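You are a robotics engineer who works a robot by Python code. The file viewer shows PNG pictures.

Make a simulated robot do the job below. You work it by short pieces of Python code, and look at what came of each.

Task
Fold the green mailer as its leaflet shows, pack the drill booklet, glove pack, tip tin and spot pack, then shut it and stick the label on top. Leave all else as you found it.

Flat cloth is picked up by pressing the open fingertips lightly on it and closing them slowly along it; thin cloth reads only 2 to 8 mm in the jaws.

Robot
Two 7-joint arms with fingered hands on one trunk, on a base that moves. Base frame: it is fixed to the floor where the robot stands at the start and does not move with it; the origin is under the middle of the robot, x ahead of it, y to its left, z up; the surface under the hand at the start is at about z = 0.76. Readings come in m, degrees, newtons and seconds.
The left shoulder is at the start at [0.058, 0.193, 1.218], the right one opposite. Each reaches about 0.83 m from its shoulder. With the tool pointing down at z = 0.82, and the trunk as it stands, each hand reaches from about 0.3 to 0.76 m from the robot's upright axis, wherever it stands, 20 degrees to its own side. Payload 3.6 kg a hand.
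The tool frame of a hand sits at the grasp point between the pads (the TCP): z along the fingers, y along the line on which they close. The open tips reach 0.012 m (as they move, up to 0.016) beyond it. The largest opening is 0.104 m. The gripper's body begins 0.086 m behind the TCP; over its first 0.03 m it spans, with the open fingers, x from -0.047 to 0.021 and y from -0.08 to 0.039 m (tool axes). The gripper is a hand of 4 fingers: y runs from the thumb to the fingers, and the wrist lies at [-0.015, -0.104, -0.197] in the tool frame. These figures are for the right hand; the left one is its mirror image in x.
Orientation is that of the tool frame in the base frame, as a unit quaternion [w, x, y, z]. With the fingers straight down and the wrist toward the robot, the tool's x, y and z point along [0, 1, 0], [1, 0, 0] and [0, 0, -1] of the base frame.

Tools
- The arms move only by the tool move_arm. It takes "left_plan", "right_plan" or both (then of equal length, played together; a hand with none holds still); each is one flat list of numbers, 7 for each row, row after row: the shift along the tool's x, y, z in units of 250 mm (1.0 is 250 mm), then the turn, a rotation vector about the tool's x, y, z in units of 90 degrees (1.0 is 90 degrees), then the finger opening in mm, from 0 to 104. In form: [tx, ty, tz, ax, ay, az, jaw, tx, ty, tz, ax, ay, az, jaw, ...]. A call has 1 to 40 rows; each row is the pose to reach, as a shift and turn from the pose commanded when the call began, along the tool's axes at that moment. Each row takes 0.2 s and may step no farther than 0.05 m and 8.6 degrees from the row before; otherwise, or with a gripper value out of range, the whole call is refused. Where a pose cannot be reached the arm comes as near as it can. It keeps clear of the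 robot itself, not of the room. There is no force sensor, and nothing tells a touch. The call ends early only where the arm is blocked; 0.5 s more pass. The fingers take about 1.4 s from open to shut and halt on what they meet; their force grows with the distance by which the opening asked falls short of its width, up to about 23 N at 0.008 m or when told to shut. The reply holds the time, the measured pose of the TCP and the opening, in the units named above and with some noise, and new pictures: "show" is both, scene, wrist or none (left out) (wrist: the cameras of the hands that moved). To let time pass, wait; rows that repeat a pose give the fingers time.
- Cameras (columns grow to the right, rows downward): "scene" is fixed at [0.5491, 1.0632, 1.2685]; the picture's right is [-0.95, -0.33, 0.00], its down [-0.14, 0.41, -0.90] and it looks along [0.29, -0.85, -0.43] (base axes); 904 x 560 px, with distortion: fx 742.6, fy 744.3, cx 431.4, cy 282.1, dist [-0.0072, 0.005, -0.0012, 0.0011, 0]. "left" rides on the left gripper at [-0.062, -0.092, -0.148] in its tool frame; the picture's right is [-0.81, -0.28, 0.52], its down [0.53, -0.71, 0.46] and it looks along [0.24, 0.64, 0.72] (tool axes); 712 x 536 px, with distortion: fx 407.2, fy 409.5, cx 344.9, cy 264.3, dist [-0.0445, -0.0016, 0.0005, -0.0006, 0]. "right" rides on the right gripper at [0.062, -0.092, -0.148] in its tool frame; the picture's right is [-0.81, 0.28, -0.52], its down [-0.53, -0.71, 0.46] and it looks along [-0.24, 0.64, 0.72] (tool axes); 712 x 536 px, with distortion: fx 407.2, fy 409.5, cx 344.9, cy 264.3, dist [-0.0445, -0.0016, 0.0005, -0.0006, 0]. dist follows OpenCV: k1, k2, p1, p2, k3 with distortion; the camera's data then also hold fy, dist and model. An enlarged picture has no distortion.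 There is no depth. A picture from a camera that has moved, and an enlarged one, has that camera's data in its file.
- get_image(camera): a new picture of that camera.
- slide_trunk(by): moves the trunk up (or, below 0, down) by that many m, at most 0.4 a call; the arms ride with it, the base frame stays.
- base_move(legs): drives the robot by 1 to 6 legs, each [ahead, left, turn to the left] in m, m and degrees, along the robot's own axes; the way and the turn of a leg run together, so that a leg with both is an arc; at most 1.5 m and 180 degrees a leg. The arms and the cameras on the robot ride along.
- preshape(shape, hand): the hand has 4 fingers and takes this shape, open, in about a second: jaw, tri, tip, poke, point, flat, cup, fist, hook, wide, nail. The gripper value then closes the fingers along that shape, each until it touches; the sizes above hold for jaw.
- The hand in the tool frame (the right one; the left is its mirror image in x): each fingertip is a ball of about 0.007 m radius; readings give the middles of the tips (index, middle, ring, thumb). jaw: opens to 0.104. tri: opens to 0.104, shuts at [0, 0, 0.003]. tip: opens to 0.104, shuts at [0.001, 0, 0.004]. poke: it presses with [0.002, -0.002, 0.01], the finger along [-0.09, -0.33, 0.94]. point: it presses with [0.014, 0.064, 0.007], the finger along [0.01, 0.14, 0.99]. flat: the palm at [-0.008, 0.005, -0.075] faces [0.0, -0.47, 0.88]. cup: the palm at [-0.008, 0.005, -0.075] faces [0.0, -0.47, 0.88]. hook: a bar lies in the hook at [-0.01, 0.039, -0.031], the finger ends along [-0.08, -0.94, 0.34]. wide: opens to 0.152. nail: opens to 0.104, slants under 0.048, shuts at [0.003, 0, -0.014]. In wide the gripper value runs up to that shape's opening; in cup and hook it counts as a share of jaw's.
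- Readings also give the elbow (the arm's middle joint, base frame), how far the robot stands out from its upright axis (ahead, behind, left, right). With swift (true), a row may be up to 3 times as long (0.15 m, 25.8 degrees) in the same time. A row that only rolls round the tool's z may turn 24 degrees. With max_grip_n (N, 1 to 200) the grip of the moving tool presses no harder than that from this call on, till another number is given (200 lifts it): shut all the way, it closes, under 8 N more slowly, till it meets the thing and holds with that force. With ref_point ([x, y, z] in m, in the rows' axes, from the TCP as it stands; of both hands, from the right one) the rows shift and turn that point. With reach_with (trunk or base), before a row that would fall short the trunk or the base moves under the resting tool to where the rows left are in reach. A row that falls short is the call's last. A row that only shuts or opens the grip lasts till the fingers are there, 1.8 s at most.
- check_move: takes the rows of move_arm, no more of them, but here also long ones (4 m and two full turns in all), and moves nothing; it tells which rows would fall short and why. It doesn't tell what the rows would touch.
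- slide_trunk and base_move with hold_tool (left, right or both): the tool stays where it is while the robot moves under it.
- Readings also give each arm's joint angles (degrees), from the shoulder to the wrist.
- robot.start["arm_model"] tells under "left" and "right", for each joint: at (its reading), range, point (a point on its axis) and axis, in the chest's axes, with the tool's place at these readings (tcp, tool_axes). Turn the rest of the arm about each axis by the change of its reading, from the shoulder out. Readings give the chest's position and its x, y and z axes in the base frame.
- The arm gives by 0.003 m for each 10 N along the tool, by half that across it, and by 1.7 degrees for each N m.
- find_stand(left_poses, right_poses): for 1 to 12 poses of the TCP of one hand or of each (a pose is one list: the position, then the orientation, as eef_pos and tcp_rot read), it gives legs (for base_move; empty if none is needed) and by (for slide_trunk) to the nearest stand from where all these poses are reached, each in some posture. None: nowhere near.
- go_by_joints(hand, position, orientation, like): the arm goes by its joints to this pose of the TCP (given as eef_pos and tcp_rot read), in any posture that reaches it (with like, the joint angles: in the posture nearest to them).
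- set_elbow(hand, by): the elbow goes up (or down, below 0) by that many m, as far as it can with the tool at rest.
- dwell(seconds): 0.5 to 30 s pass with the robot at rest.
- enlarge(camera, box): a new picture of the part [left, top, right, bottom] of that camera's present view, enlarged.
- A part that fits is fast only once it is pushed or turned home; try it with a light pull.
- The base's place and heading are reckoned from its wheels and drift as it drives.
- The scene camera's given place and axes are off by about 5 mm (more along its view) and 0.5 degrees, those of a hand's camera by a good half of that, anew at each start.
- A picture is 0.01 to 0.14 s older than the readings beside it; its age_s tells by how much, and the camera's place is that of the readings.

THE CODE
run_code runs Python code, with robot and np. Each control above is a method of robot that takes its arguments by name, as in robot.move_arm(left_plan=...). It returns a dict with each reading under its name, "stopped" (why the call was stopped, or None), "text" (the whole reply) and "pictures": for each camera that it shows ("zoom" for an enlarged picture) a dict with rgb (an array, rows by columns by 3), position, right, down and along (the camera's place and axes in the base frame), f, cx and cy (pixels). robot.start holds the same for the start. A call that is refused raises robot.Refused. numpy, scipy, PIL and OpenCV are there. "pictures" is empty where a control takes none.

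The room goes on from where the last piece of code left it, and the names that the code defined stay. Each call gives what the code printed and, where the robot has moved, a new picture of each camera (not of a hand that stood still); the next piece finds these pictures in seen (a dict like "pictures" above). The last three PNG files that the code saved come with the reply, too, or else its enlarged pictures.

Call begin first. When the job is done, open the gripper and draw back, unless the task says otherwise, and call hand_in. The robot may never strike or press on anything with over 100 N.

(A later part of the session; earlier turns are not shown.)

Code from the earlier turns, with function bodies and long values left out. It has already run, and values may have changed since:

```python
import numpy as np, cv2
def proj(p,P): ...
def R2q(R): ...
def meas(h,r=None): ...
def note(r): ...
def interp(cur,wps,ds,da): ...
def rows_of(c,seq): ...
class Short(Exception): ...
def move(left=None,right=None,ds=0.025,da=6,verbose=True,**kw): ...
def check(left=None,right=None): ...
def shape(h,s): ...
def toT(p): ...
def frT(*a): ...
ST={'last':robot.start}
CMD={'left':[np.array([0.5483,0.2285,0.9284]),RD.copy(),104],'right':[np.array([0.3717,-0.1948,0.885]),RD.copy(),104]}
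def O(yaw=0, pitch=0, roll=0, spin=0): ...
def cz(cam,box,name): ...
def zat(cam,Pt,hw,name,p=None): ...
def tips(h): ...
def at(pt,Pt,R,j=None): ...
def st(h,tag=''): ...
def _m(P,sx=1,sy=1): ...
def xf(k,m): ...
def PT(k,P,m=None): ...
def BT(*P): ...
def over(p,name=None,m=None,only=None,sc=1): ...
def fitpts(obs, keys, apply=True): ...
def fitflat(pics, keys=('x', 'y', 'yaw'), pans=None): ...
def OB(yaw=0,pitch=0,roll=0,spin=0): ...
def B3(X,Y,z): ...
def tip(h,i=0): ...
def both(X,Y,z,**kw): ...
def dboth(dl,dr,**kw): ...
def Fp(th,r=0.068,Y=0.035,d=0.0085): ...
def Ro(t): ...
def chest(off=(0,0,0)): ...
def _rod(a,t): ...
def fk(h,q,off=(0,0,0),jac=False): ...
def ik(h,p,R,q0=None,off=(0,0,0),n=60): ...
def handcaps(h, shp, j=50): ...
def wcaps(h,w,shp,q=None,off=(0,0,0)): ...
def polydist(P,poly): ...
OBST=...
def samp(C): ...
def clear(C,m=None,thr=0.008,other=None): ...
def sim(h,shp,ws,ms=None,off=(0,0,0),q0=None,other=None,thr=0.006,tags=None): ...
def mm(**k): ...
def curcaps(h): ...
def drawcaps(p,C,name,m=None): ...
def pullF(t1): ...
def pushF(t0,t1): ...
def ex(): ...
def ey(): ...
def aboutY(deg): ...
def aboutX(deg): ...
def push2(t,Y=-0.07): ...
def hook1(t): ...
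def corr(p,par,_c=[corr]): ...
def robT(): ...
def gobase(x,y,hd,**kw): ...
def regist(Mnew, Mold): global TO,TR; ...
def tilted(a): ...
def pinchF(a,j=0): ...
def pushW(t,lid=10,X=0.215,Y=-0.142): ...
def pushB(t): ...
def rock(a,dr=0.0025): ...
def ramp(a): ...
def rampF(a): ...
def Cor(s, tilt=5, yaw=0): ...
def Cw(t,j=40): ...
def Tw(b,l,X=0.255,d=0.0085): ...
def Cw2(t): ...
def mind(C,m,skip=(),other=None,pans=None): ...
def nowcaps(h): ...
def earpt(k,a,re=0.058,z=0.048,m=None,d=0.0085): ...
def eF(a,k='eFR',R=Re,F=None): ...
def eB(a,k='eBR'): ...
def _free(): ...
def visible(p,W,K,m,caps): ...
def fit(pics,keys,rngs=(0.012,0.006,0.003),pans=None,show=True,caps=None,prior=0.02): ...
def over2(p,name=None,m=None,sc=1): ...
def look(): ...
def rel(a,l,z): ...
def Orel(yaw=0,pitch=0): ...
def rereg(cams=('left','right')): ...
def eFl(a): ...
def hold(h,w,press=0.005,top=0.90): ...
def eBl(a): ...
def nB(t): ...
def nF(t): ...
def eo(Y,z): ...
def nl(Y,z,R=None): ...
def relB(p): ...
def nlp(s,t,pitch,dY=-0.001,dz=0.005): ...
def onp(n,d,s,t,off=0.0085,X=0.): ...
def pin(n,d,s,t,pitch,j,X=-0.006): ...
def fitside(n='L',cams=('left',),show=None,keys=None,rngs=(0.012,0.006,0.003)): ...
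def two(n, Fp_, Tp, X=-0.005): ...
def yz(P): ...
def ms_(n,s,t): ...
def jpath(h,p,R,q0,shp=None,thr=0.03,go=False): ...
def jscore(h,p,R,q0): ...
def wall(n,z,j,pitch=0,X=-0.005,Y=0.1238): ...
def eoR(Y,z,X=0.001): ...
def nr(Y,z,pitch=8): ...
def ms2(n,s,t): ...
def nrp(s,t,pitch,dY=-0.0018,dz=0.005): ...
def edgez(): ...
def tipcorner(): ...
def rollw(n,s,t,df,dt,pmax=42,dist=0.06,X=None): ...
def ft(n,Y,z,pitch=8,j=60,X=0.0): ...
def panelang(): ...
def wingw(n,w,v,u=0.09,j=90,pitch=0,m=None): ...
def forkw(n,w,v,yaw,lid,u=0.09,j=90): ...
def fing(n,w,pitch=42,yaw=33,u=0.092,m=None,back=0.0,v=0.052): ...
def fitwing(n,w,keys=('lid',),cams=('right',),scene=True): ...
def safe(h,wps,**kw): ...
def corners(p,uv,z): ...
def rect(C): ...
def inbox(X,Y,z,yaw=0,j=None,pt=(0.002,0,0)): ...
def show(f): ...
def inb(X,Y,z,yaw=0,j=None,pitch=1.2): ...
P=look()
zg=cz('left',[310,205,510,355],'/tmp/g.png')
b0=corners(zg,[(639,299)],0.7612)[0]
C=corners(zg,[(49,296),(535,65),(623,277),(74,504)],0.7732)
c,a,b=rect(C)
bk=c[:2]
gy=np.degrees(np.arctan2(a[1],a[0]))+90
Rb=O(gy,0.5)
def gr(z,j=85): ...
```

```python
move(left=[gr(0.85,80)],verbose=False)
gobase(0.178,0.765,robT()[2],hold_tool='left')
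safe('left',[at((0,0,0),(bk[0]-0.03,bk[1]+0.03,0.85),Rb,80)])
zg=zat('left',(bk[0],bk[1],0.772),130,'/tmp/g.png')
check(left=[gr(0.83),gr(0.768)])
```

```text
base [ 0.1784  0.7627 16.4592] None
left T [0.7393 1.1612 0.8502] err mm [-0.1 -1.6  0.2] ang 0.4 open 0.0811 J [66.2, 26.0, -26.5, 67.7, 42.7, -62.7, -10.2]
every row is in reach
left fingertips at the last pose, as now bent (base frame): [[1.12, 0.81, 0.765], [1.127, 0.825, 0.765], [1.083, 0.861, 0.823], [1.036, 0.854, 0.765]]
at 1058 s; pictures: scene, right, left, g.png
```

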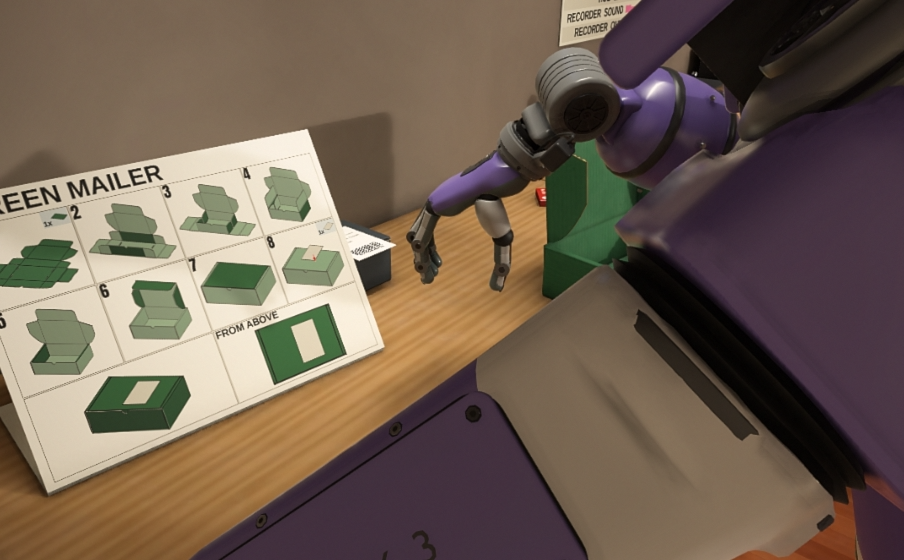

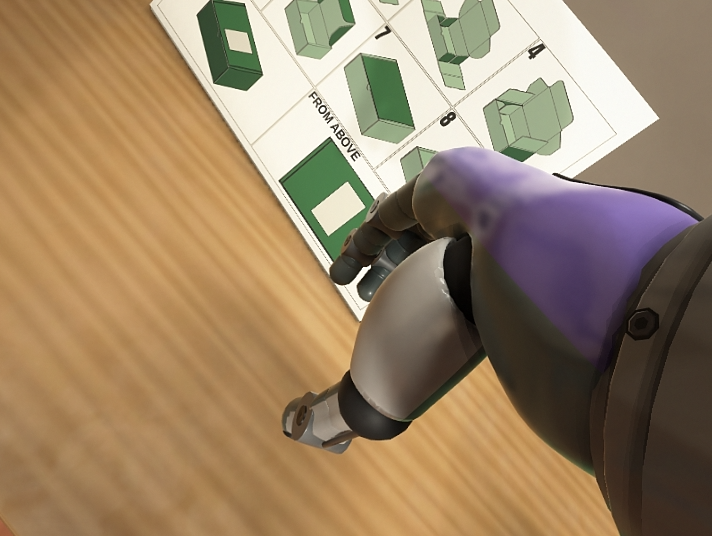

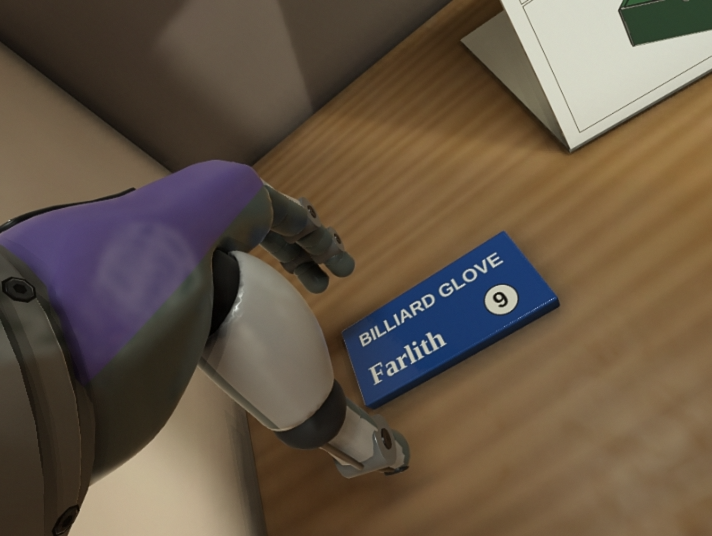

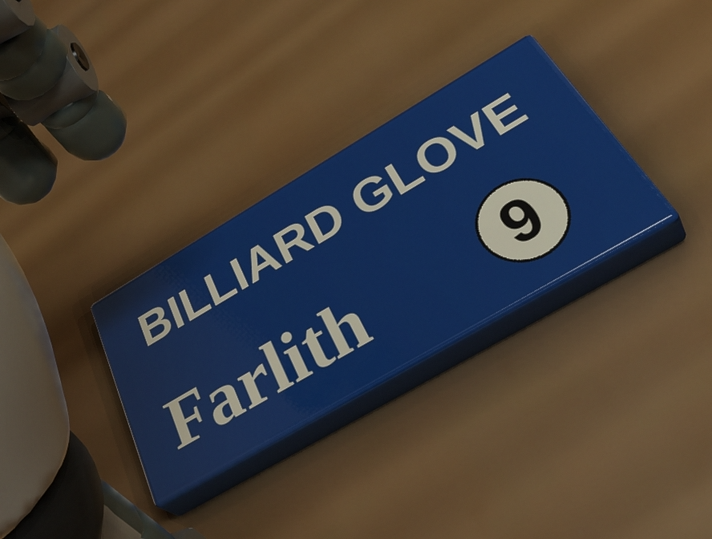

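```python
C=corners(zg,[(89,308),(530,34),(678,215),(157,508)],0.772); c,a,b=rect(C)
bk=c[:2]; gy=np.degrees(np.arctan2(a[1],a[0]))+90; Rb=O(gy,1.0); u=-b/np.linalg.norm(b)
def gr(z,j=85): return at((0.0,0,0),(bk[0],bk[1],z),Rb,j)
move(left=[gr(0.81,74),gr(0.782,74)],verbose=False)
move(left=[gr(0.771,74)],ds=0.004); T=toT(tips('left')); print('along',((T-c)@u).round(4),T[:,2])
move(left=[gr(0.771,45)],max_grip_n=10); T=toT(tips('left')); print('along',((T-c)@u).round(4),T[:,2])
move(left=[gr(0.785,45)],ds=0.004); T=toT(tips('left')); print('along',((T-c)@u).round(4),T[:,2])
za=cz('left',[300,200,560,395],'/tmp/t.png')
note(robot.dwell(seconds=12)); print(ST['last']['left_opening'],ST['last']['left_fingertips'])
zb=cz('left',[300,200,560,395],'/tmp/t2.png')
```

```text
centre [0.7705 1.134  0.772 ] len 0.1285 dir -94.2 wid 0.0567 dir 175.9
left T [0.7714 1.134  0.7719] err mm [ 0.9 -0.   0.9] ang 0.0 open 0.0733 J [69.4, 15.8, -28.6, 45.2, 41.3, -47.8, -17.2]
along [ 0.0453  0.0448 -0.0072 -0.0447] [0.7689 0.7689 0.8269 0.7683]
left T [0.7707 1.1337 0.7721] err mm [ 0.2 -0.4  1.1] ang 0.4 open 0.0556 J [69.6, 15.7, -28.6, 45.0, 41.2, -48.1, -17.1]
along [ 0.0339  0.0333 -0.0075 -0.0357] [0.7692 0.7687 0.827  0.769 ]
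left T [0.7712 1.1333 0.7851] err mm [ 0.7 -0.7  0.1] ang 0.2 open 0.0513 J [69.1, 16.8, -28.5, 48.9, 40.4, -50.4, -15.1]
along [ 0.033   0.033  -0.0061 -0.035 ] [0.7814 0.7817 0.8493 0.7819]
0.0513 [[-0.0093, 0.0317, 0.004], [0.008, 0.0313, 0.0041], [0.0265, -0.0038, -0.0658], [0.0007, -0.0358, 0.0027]]
at 1075 s; pictures: scene, left, t.png, t2.png
```

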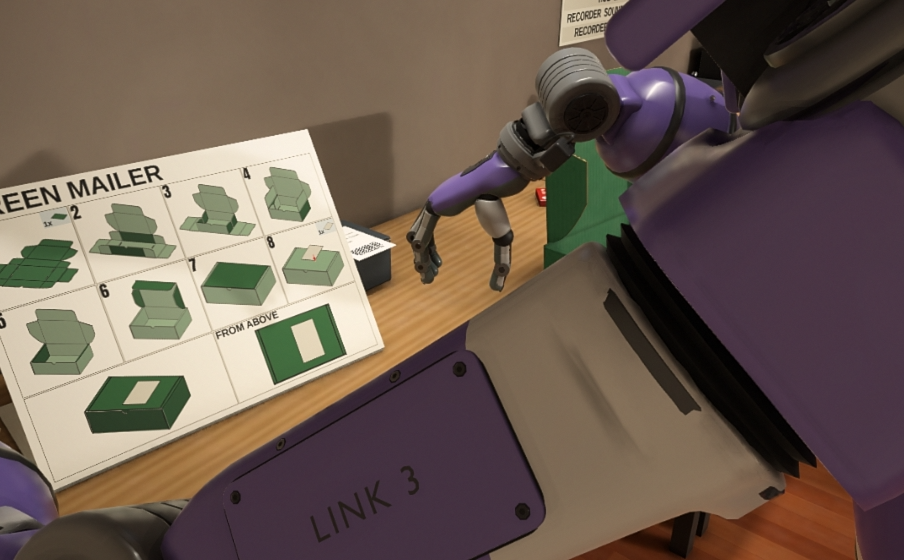

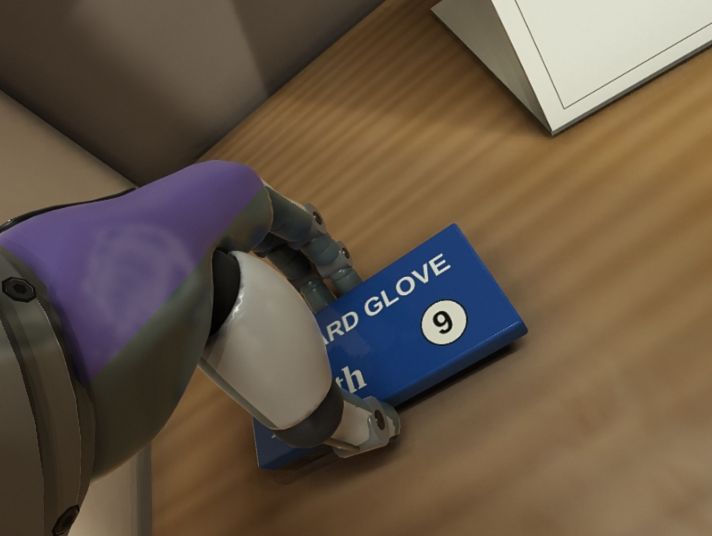

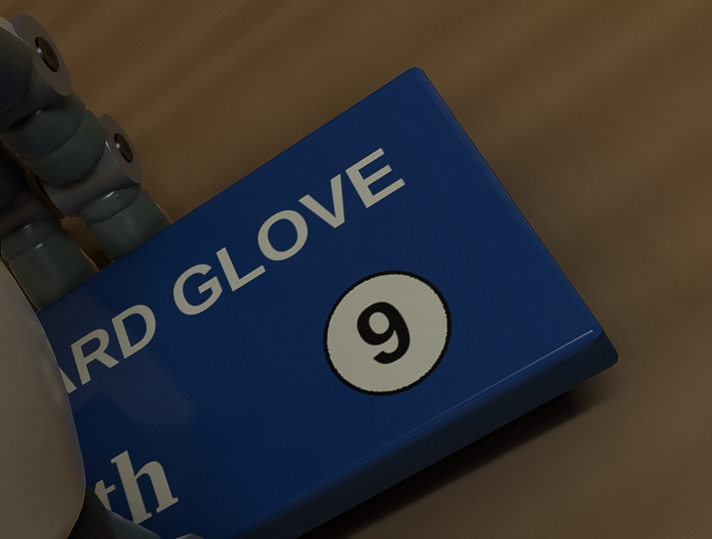

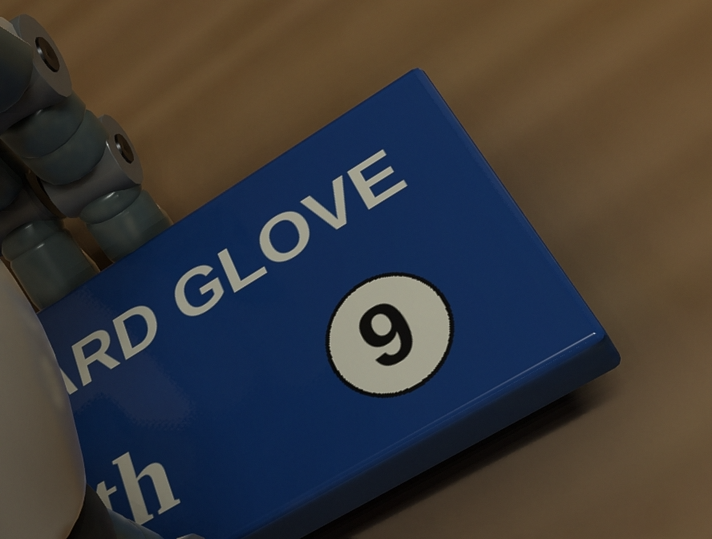

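```python
move(left=[gr(0.85,45),(frT(0.73,1.11,0.875),Rb,45)],ds=0.02,verbose=False)
gobase(0.04,0.72,robT()[2])
safe('left',[(rel(0.43,0.28,0.875),Orel(5),45)])
gobase(0.04,0.72,-25)
print(toT(meas('left')[0]),toT(meas('right')[0]))
gobase(0.04,0.42,-25)
print(toT(meas('left')[0]),toT(meas('right')[0]),ST['last']['left_opening'])
P=look(); over2(P['left'],'/tmp/l.png'); over2(P['right'],'/tmp/r.png')
```

```text
base [ 0.0373  0.7194 16.5592] None
left T [0.3694 1.1119 0.874 ] err mm [-0.3  1.5 -1. ] ang 0.3 open 0.0517 J [20.2, 44.0, -3.8, 128.4, 26.7, -80.2, 33.5]
base [  0.043    0.7231 -26.0408] None
[0.5481 0.7877 0.8745] [0.2531 0.3185 0.9203]
base [  0.0336   0.4134 -24.6408] None
[0.543  0.491  0.8741] [0.2584 0.0142 0.9216] 0.0512
at 1087 s; pictures: scene, right, left, l.png, r.png
```

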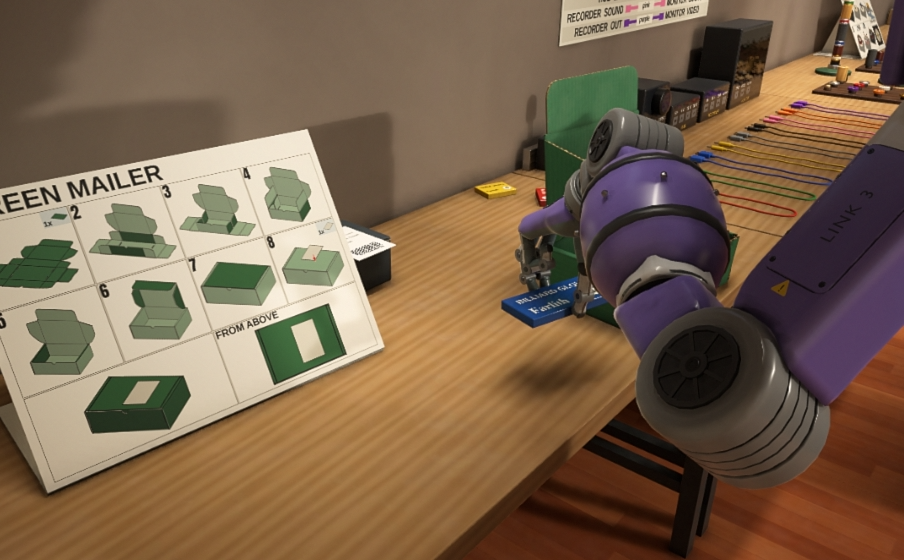

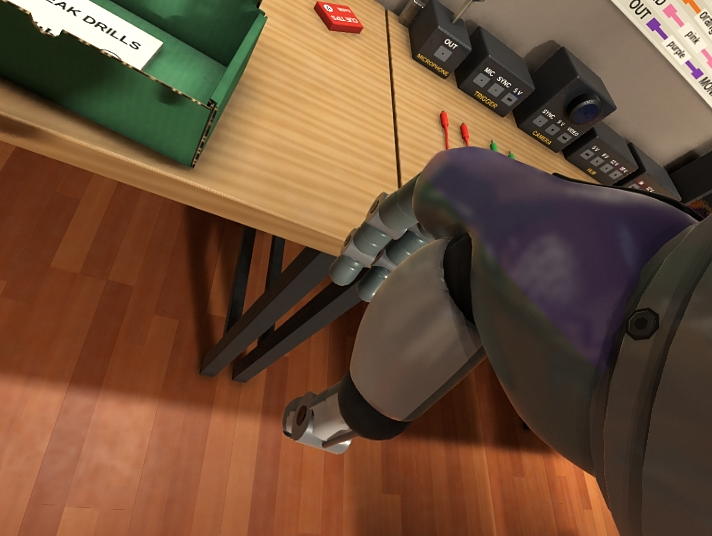

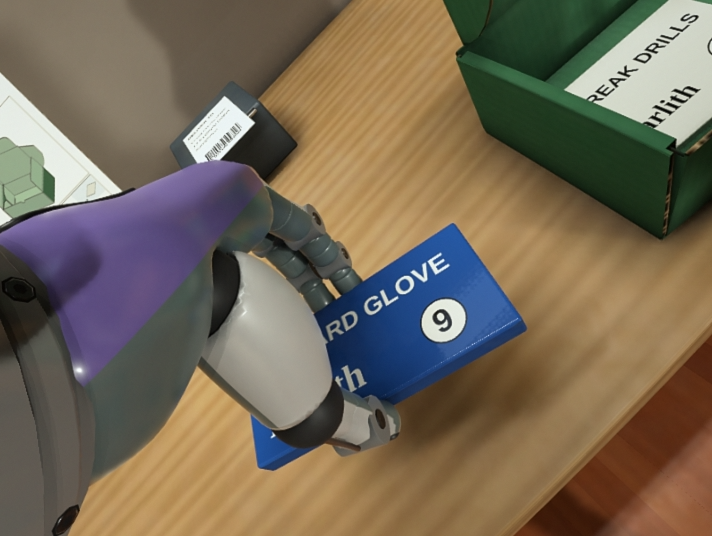

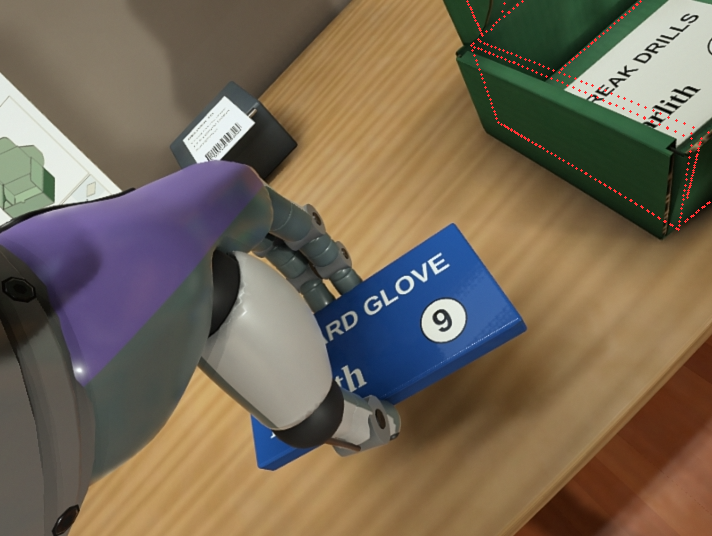

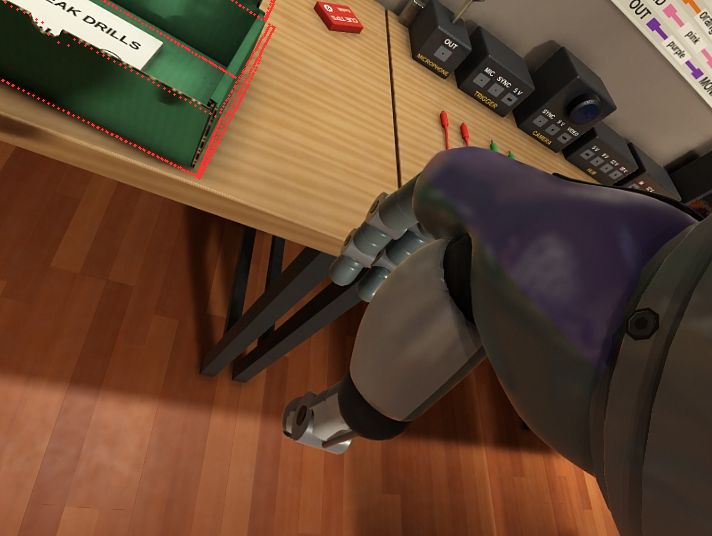

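```python
P=rereg(); P=rereg(); over2(P['left'],'/tmp/l.png'); over2(P['right'],'/tmp/r.png')
print(robT())
ws=[inb(-0.05,0.27,0.875,0,45),inb(-0.045,0.12,0.875,0,45),inb(-0.04,0.025,0.875,0,45),inb(0.006,0.02,0.875,0,45),inb(0.006,0.025,0.83,0,45),inb(0.006,0.025,0.785,0,45)]
sim('left','tri',[(w[0],w[1],56) for w in ws],thr=0.015)
check(left=ws)
```

```text
fit {'x': 0.5671, 'y': 0.1908, 'yaw': -9.2} med 0.48 {'F': 67, 'wL': 10, 'sL': 96}
drift 4.914859664127746 10.456422546339244 0.7832798368371972
fit {'x': 0.5622, 'y': 0.1804, 'yaw': -10.0} med 0.51 {'F': 66, 'wL': 10, 'sL': 95}
drift 0.023934340111497754 -0.018249668385011963 0.005532709644825218
[  0.0317   0.4103 -25.4297]
0 ok [ 29  39 -12 126  16 -87  43] {}
1 ok [ 47  21 -35 115   1 -98  51] {}
2 ok [ 55   7 -42 101  -6 -98  54] {}
3 ok [ 60   6 -40  91  -3 -92  52] {}
4 ok [ 57   7 -41  87  -4 -86  55] {}
5 ok [ 55   7 -43  81  -6 -78  57] {'base:f0': 12, 'base:th': 10, 'base:f1': 12, 'table:f0': 14, 'table:th': 12, 'table:f1': 14}
every row is in reach
left fingertips at the last pose, as now bent (base frame): [[0.632, 0.005, 0.782], [0.64, 0.021, 0.782], [0.615, 0.054, 0.851], [0.576, 0.045, 0.782]]
at 1088 s; pictures: scene, l.png, r.png
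```

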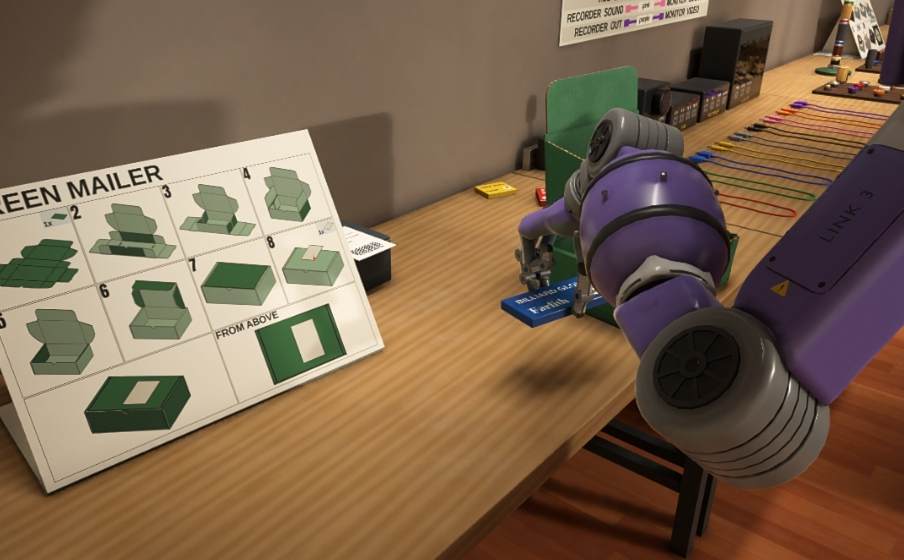

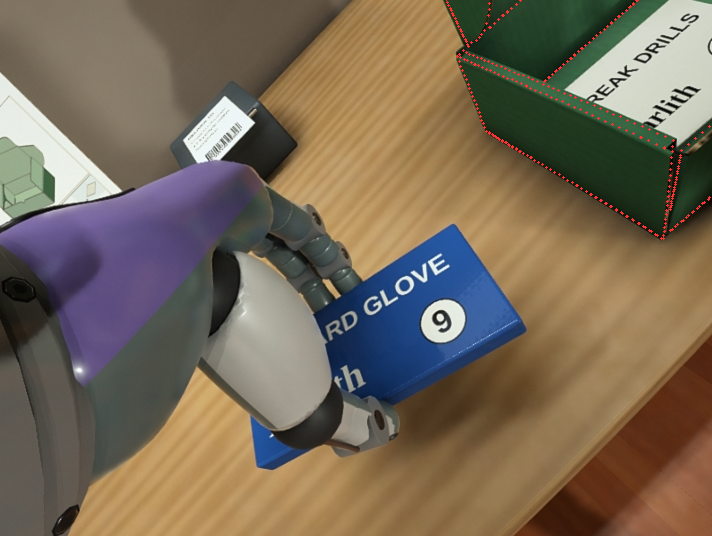

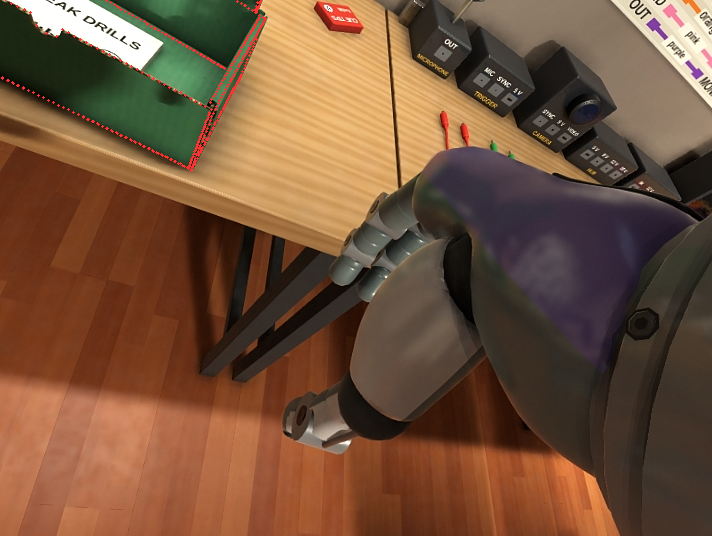

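```python
safe('left',ws[:5]+[inb(0.006,0.025,0.797,0,45)],ds=0.02,da=4)
move(left=[inb(0.006,0.025,0.7835,0,45)],ds=0.005)
move(left=[inb(0.006,0.025,0.7835,0,72)],verbose=False)
move(left=[inb(0.006,0.025,0.7835,0,72)])
move(left=[inb(0.006,0.025,0.81,0,72)],ds=0.008,verbose=False)
move(left=[inb(0.0,0.025,0.875,0,72),inb(-0.065,0.05,0.885,0,60)],ds=0.02)
```

```text
left T [0.5721 0.2024 0.7965] err mm [-0.3 -1.6 -0.5] ang 0.2 open 0.0508 J [55.1, 6.1, -40.8, 81.9, -6.5, -79.9, 54.9]
left T [0.5736 0.2039 0.7834] err mm [ 1.2 -0.  -0.1] ang 0.2 open 0.0508 J [54.3, 5.9, -41.0, 80.1, -7.2, -77.7, 55.5]
left T [0.5736 0.2038 0.7837] err mm [ 1.2 -0.2  0.2] ang 0.2 open 0.0718 J [54.3, 5.9, -41.0, 80.1, -7.2, -77.7, 55.5]
left T [0.5067 0.2399 0.8844] err mm [-0.1 -1.  -0.6] ang 0.1 open 0.0594 J [51.2, 10.3, -40.9, 110.4, -5.9, -102.6, 53.2]
at 1099 s; pictures: scene, left
```

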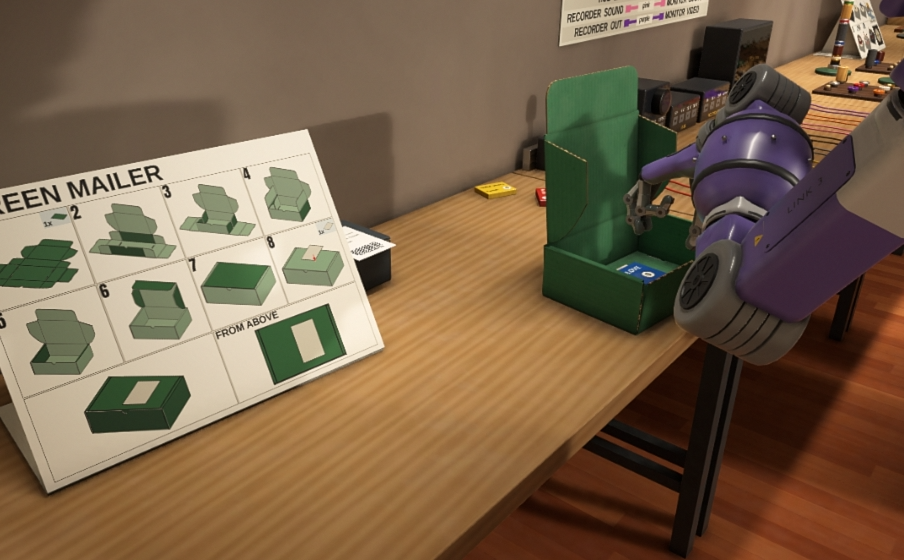

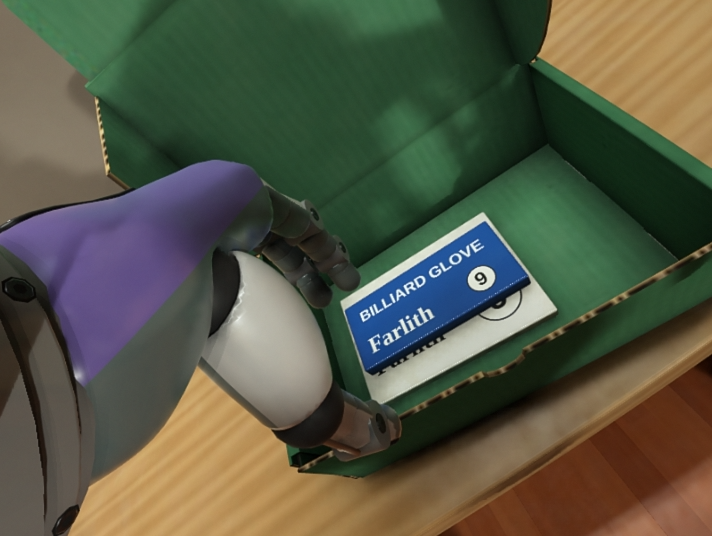

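```python
safe('left',[inb(-0.09,0.15,0.90,0,60),(rel(0.36,0.33,0.92),Orel(15),60),(rel(0.26,0.40,0.92),Orel(35),60)])
gobase(-0.02,0.0,robT()[2])
gobase(-0.02,0.0,0)
print(toT(meas('left')[0]),toT(meas('right')[0]))
P=look(); over2(P['left'],'/tmp/l.png'); over2(P['right'],'/tmp/r.png')
```

```text
NOT MOVED: left hand would fall short: row 3 (row 3: joint 4 at its end (1 is at the shoulder); short by 0.102 m and 16.0 degrees; the last pose is in reach with the trunk moved by 0.05 m; with reach_with the robot looks for a place from which the rows are in reach)
left fingertips at the last pose, as now bent (base frame): [[0.653, 0.489, 0.917], [0.657, 0.507, 0.917], [0.616, 0.529, 0.976], [0.581, 0.508, 0.918]]
base [ -0.0162  -0.0097 -25.5297] None
base [-0.0246  0.0006  0.3703] None
[0.4763 0.0537 0.8853] [ 0.3475 -0.2664  0.9216]
at 1106 s; pictures: scene, right, left, l.png, r.png
```

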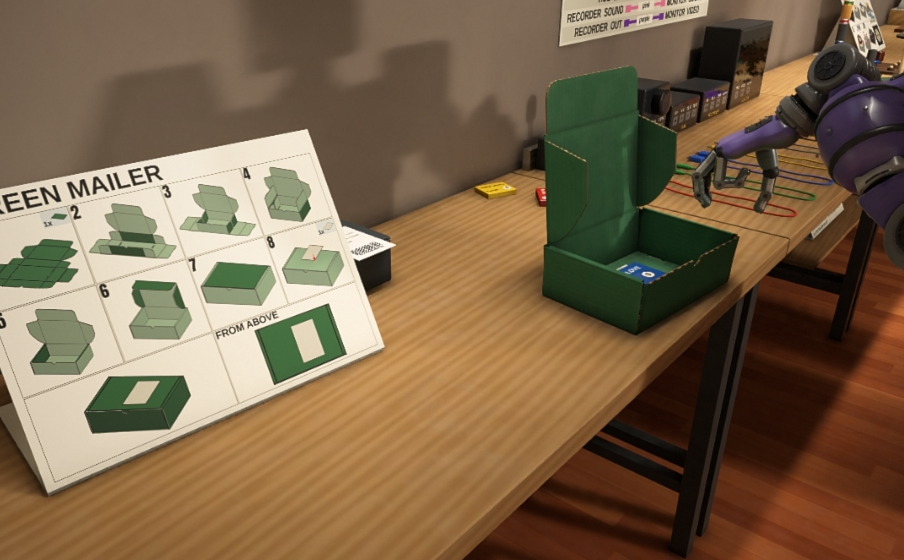

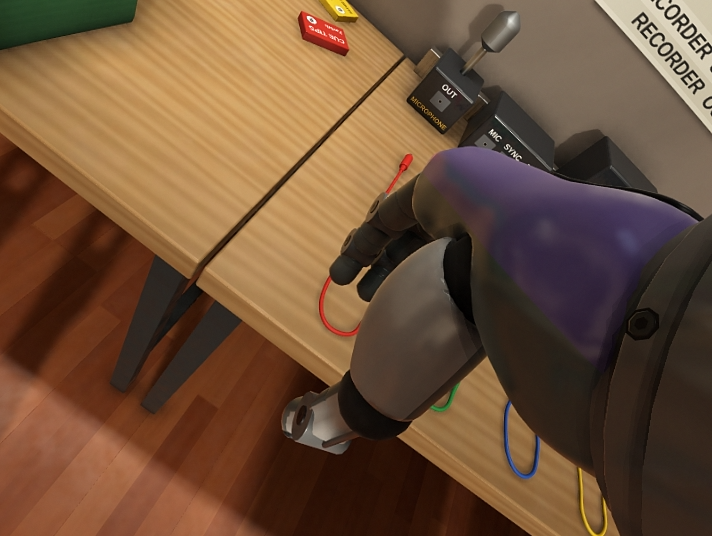

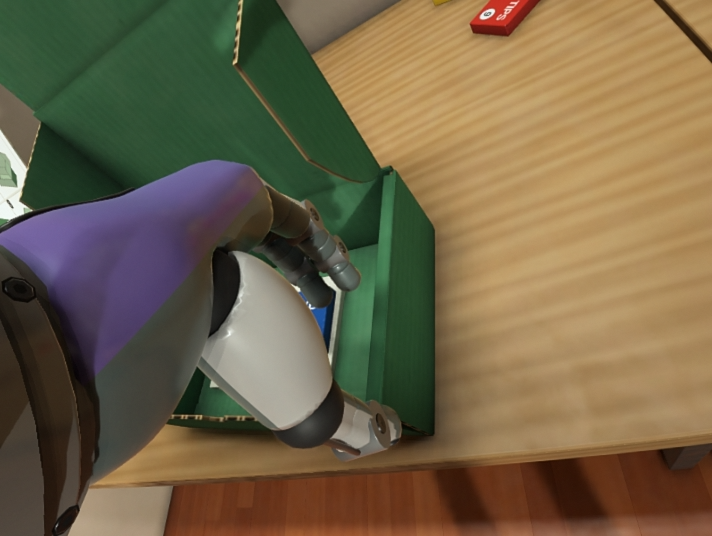

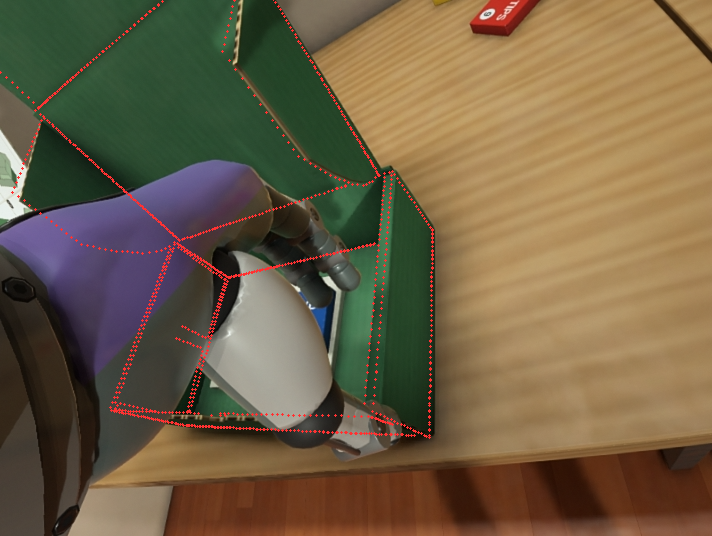

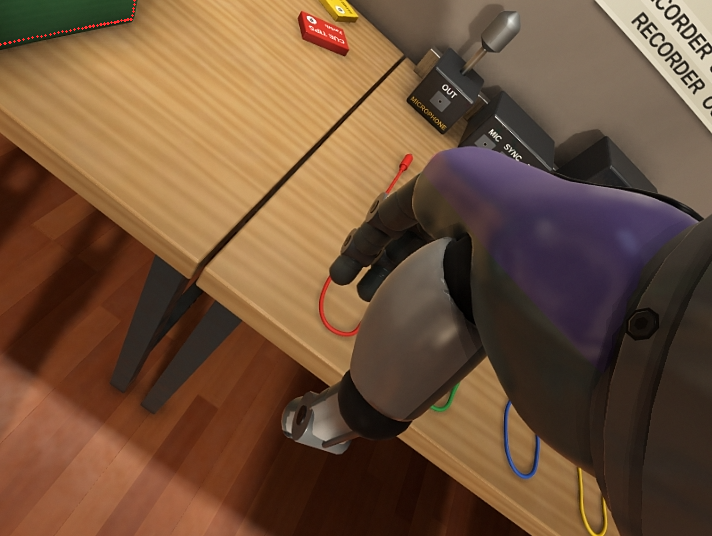

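```python
def safe(h,wps,**kw):
    r=robot.check_move(**{h+'_plan':rows_of(CMD[h],interp(CMD[h],wps,1,1))})
    if 'every row is in reach' not in r['text']: print('NOT MOVED:',r['text'][:420]); raise Short()
    move(**{h:wps},**kw); return True
P=rereg(); print(robT())
safe('left',[(frT(0.44,0.10,0.90),O(0),60),(frT(0.38,0.30,0.90),O(10),60),(frT(0.26,0.45,0.90),O(25),60)])
shape('right','tri')
safe('right',[(frT(0.50,-0.20,0.92),O(0),70),(frT(0.66,-0.16,0.90),O(0),70)])
P=look()
```

```text
fit {'x': 0.5619, 'y': 0.1785, 'yaw': -9.6} med 0.57 {'F': 9, 'tuck': 6, 'wL': 10, 'sL': 4, 'wR': 29, 'sR': 104}
drift -0.23985384908764562 -1.9125850084436846 0.42502962415141177
[-0.0256  0.0068 -0.0547]
left T [0.2595 0.4506 0.8999] err mm [-0.5  0.6 -0.1] ang 0.3 open 0.0597 J [-23.0, 36.5, 47.0, 136.2, 40.7, -71.6, 27.1]
right tri 0.0985 [[0.0086, 0.0582, 0.0037], [-0.0095, 0.0592, 0.0043], [-0.0257, -0.0068, -0.0533], [-0.0003, -0.0589, 0.0024]] None
right T [ 0.6583 -0.1599  0.8989] err mm [-1.7  0.1 -1.1] ang 0.2 open 0.0688 J [73.8, 15.9, -30.0, 66.7, 21.5, -71.7, 20.2]
at 1116 s; pictures: scene, right, left
```

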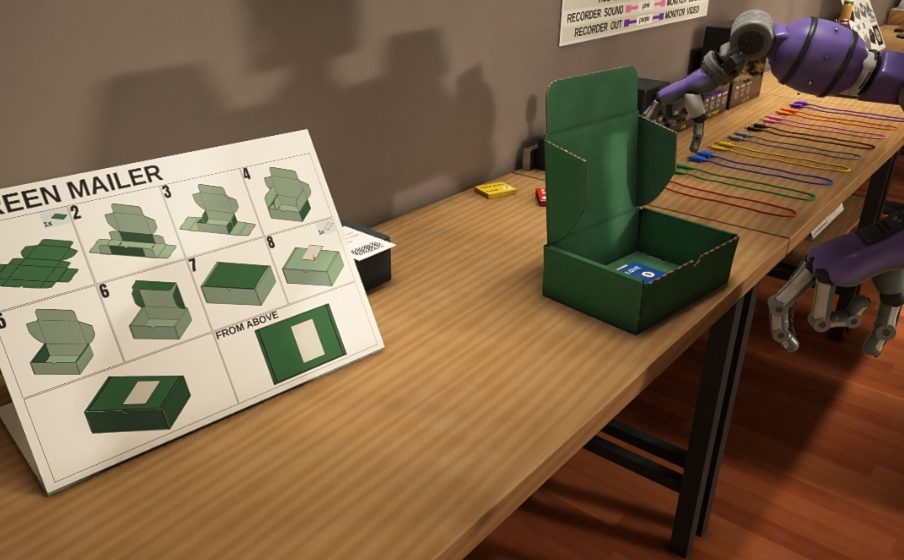

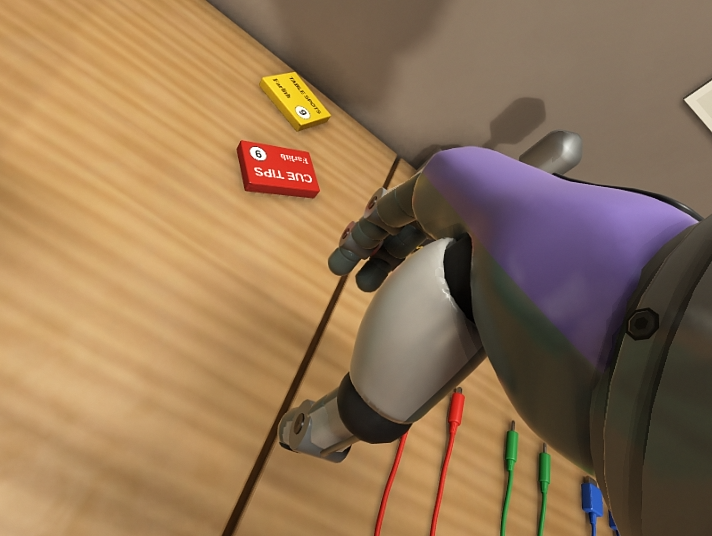

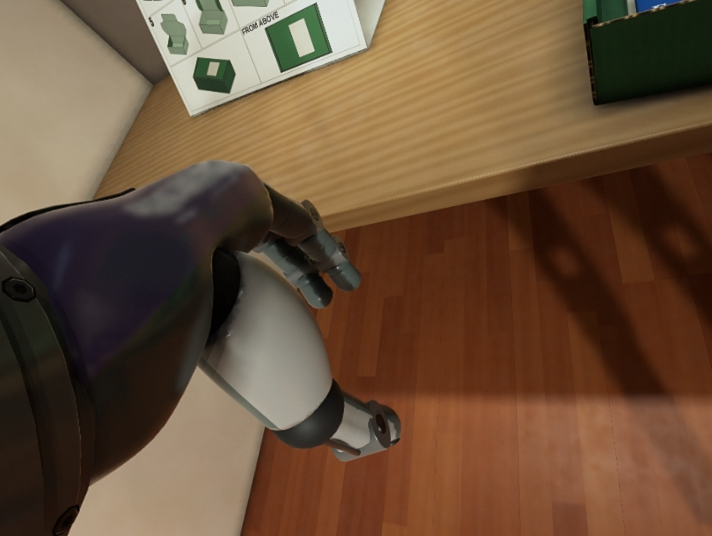

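```python
zg=cz('right',[190,60,380,205],'/tmp/g.png')
print(corners(P['right'],[(208,2),(398,156),(222,535)],0.7612))
```

```text
[[ 1.0504  0.0846  0.7612]
 [ 1.0333 -0.2115  0.7612]
 [ 0.5835 -0.1857  0.7612]]
at 1116 s; pictures: g.png
```

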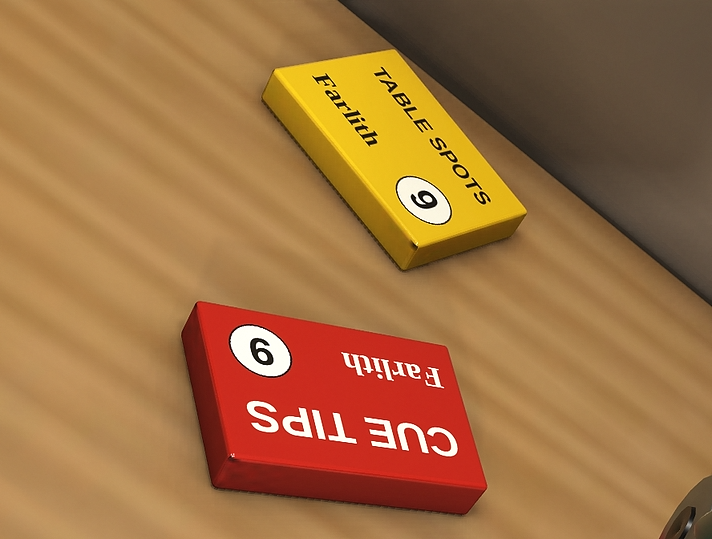

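```python
def thick(p,bot,top):
    b0=corners(p,[bot],0.7612)[0]; ths=np.arange(0.004,0.03,0.0005); e=[np.linalg.norm(proj(p,frT(b0+[0,0,t]))[0]-top) for t in ths]; return ths[np.argmin(e)],min(e)
t1=thick(zg,(213,487),(231,458)); t2=thick(zg,(404,271),(414,245)); print(t1,t2)
C1=corners(zg,[(196,300),(448,347),(488,487),(231,458)],0.7612+t1[0]); c1,a1,b1=rect(C1)
C2=corners(zg,[(396,49),(528,212),(414,245),(274,68)],0.7612+t2[0]); c2,a2,b2=rect(C2)
def fs(h,poses):
    r=robot.find_stand(**{h+'_poses':[[float(x) for x in p]+R2q(R) for p,R in poses]}); print(r['text']); return r
y1=np.degrees(np.arctan2(a1[1],a1[0]))+90; y2=np.degrees(np.arctan2(a2[1],a2[0]))+90; print(y1,y2)
fs('right',[(frT(c1[0],c1[1],0.772),O(y1))])
for pt in (0,10,20,30): fs('right',[(frT(c2[0],c2[1],0.772),O(y2,pt))])
print(ST['last']['stands out'],ST['last']['trunk travel left (down, up)'])
```

```text
(np.float64(0.012500000000000008), np.float64(1.0605436361980456)) (np.float64(0.010000000000000005), np.float64(5.32033877061782))
centre [ 0.8714 -0.0954  0.7737] len 0.0752 dir -52.9 wid 0.0495 dir -143.2
centre [ 0.987  -0.0666  0.7712] len 0.0697 dir -114.8 wid 0.0556 dir 155.7
37.1222296062509 -24.844405792012054
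legs: [[0.3, 0.075, 0.0]]
by: -0.1
legs: [[0.375, 0.15, 0.0]]
by: -0.1
legs: [[0.375, 0.15, 0.0]]
by: -0.1
legs: [[0.3, 0.075, 0.0]]
by: -0.2
legs: [[0.3, 0.075, 0.0]]
by: -0.2
[0.754, 0.26, 0.498, 0.337] [-0.444, 0.092]
at 1116 s; pictures: scene
```

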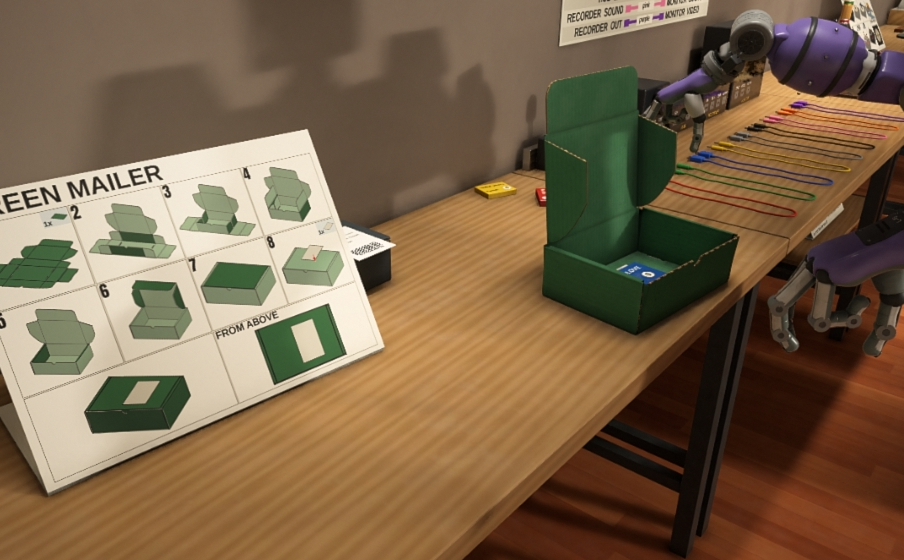

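```python
OBST['mic']=((0.88,-0.9,0.76),(1.04,-0.225,0.99))
c0=robT()
def offs(x,y,hd,dz=0): c0=robT(); return (x-c0[0],y-c0[1],dz,hd-c0[2])
LKr=[50,25,-15,90,25,-70,20]
for stand in [(0.18,0.0,45),(0.18,0.0,60),(0.20,0.02,35),(0.18,0.0,45,-0.05)]:
    print(stand)
    ws=[(frT(0.75,-0.12,0.88),O(20),64),(frT(c1[0],c1[1],0.772),O(y1),64),(frT(c2[0],c2[1],0.81),O(y2),68),(frT(c2[0],c2[1],0.772),O(y2),68),(frT(c2[0],c2[1],0.772),O(y2,8),68),
        inb(-0.04,-0.20,0.875,0,50),inb(-0.04,-0.075,0.875,0,50),inb(0.0,-0.075,0.775,0,50)]
    sim('right','tri',ws,off=offs(*stand),q0=LKr,thr=0.015)
```

```text
(0.18, 0.0, 45)
0 ok [-14  40  43 123  42 -70  20] {}
1 ok [ 14  53  12  76  63 -45 -15] {'table:f0': 0, 'table:th': 0, 'table:f1': 0, 'tin:f0': -8, 'tin:th': -8, 'tin:f1': -8}
2 ok [ 57  40   0  49   4 -65  51] {'wall:f0': 2, 'wall:palm': 14, 'wall:f1': 9}
3 ok [ 60  37  -1  40   2 -57  53] {'table:f0': 0, 'table:th': 0, 'table:f1': 0, 'wall:f0': 2, 'wall:palm': 14, 'wall:f1': 9, 'spot:f0': -8, 'spot:th': -8, 'spot:f1': -8}
4 ok [ 53  37  -3  48  -6 -56  62] {'table:f0': 6, 'table:th': -6, 'table:f1': 6, 'wall:f0': 5, 'wall:f1': 13, 'spot:f0': -8, 'spot:th': -8, 'spot:f1': -8}
5 IK 84mm [-19  -5 -20 143 -55 -91  53] {}
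6 ok [   6  -14  -24  140  -58 -102   46] {}
7 ok [  4  -4 -16 125 -43 -89  61] {'base:f0': 2, 'base:th': 0, 'base:f1': 2, 'eFR:curl2': 14, 'eBR:curl2': 12, 'wR:palm': 13, 'sR:curl2': 14, 'sR:palm': 14, 'tR:curl2': 9, 'tR:palm': 10, 'iR:curl2': 9, 'iR:palm': 10, 'table:f0': 4, 'table:th': 2, 'table:f1': 4}
(0.18, 0.0, 60)
0 ok [-29  24  63 123  49 -64  13] {}
1 ok [-12  45  42  78  70 -45 -22] {'table:f0': 0, 'table:th': 0, 'table:f1': 0, 'tin:f0': -8, 'tin:th': -8, 'tin:f1': -8}
2 ok [ 29  50  23  59  13 -66  54] {'wall:f0': 2, 'wall:palm': 14, 'wall:f1': 9}
3 ok [ 32  48  20  52  11 -59  54] {'table:f0': 0, 'table:th': 0, 'table:f1': 0, 'wall:f0': 2, 'wall:palm': 14, 'wall:f1': 9, 'spot:f0': -8, 'spot:th': -8, 'spot:f1': -8}
4 ok [ 27  46  20  59   2 -58  64] {'table:f0': 6, 'table:th': -6, 'table:f1': 6, 'wall:f0': 5, 'wall:f1': 13, 'spot:f0': -8, 'spot:th': -8, 'spot:f1': -8}
5 IK 109mm [-35  -1 -14 143 -56 -87  74] {}
6 IK 32mm [  -1  -14  -13  143  -57 -103   49] {}
7 ok [ -4  -3  -3 132 -40 -89  65] {'base:f0': 2, 'base:th': 0, 'base:f1': 2, 'eFR:curl2': 14, 'eBR:curl2': 12, 'wR:palm': 13, 'sR:curl2': 14, 'sR:palm': 14, 'tR:curl2': 9, 'tR:palm': 10, 'iR:curl2': 9, 'iR:palm': 10, 'table:f0': 4, 'table:th': 2, 'table:f1': 4}
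(0.2, 0.02, 35)
0 ok [ -5  45  30 124  41 -71  21] {}
1 ok [ 28  50  -1  77  60 -48 -15] {'table:f0': 0, 'table:th': 0, 'table:f1': 0, 'tin:f0': -8, 'tin:th': -8, 'tin:f1': -8}
2 ok [ 64  31  -7  49   1 -66  51] {'wall:f0': 2, 'wall:palm': 14, 'wall:f1': 9}
3 ok [ 65  29  -8  40  -1 -58  52] {'table:f0': 0, 'table:th': 0, 'table:f1': 0, 'wall:f0': 2, 'wall:palm': 14, 'wall:f1': 9, 'spot:f0': -8, 'spot:th': -8, 'spot:f1': -8}
4 ok [ 59  29 -10  48  -9 -57  61] {'table:f0': 6, 'table:th': -6, 'table:f1': 6, 'wall:f0': 5, 'wall:f1': 13, 'spot:f0': -8, 'spot:th': -8, 'spot:f1': -8}
5 IK 79mm [-20  -3 -27 143 -57 -89  49] {}
6 ok [   3  -13  -34  139  -59 -101   45] {}
7 ok [  4  -3 -25 124 -45 -88  59] {'base:f0': 2, 'base:th': 0, 'base:f1': 2, 'eFR:curl2': 14, 'eBR:curl2': 12, 'wR:palm': 13, 'sR:curl2': 14, 'sR:palm': 14, 'tR:curl2': 9, 'tR:palm': 10, 'iR:curl2': 9, 'iR:palm': 10, 'table:f0': 4, 'table:th': 2, 'table:f1': 4}
(0.18, 0.0, 45, -0.05)
0 ok [-10  40  50 127  46 -80  19] {}
1 ok [ 12  51  22  84  60 -56 -13] {'table:f0': 0, 'table:th': 0, 'table:f1': 0, 'tin:f0': -8, 'tin:th': -8, 'tin:f1': -8}
2 ok [ 57  42   1  58   6 -74  50] {'wall:f0': 2, 'wall:palm': 14, 'wall:f1': 9}
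3 ok [ 57  40   0  52   5 -67  51] {'table:f0': 0, 'table:th': 0, 'table:f1': 0, 'wall:f0': 2, 'wall:palm': 14, 'wall:f1': 9, 'spot:f0': -8, 'spot:th': -8, 'spot:f1': -8}
4 ok [ 51  40  -1  59  -2 -65  59] {'table:f0': 6, 'table:th': -6, 'table:f1': 6, 'wall:f0': 5, 'wall:f1': 13, 'spot:f0': -8, 'spot:th': -8, 'spot:f1': -8}
5 IK 107mm [ -11  -12  -26  143  -68 -100   40] {}
6 IK 13mm [  12  -19  -26  143  -65 -109   35] {}
7 ok [  6  -8 -15 133 -46 -96  52] {'base:f0': 2, 'base:th': 0, 'base:f1': 2, 'eFR:curl2': 14, 'eBR:curl2': 12, 'wR:palm': 13, 'sR:curl2': 14, 'sR:palm': 14, 'tR:curl2': 9, 'tR:palm': 10, 'iR:curl2': 9, 'iR:palm': 10, 'table:f0': 4, 'table:th': 2, 'table:f1': 4}
at 1116 s; pictures: none, as the robot has not moved
```

```python
for k in ('tin','spot','glove'): OBST.pop(k,None)
safe('right',[(frT(0.50,-0.22,0.92),O(-5),66),(rel(0.36,-0.38,0.92),Orel(-25),66)])
gobase(-0.02,0.0,45)
print(toT(meas('left')[0]),toT(meas('right')[0]))
P=rereg(); print(robT()); over2(P['right'],'/tmp/r.png')
```

```text
right T [ 0.3348 -0.3735  0.9214] err mm [0.8 0.  1.4] ang 0.4 open 0.0661 J [-0.5, 46.6, 25.2, 138.3, 31.4, -87.2, 42.2]
base [-0.019   0.002  45.5453] None
[-0.1382  0.513   0.8998] [ 0.5039 -0.0064  0.9201]
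fit {'x': 0.559, 'y': 0.1904, 'yaw': -8.9} med 0.31 {'F': 24, 'tuck': 5, 'sL': 11, 'wR': 39, 'sR': 94}
drift -3.1281004954404334 10.041589483497981 1.03944196620016
[-0.0192  0.0024 44.5059]
at 1123 s; pictures: scene, right, left, r.png
```

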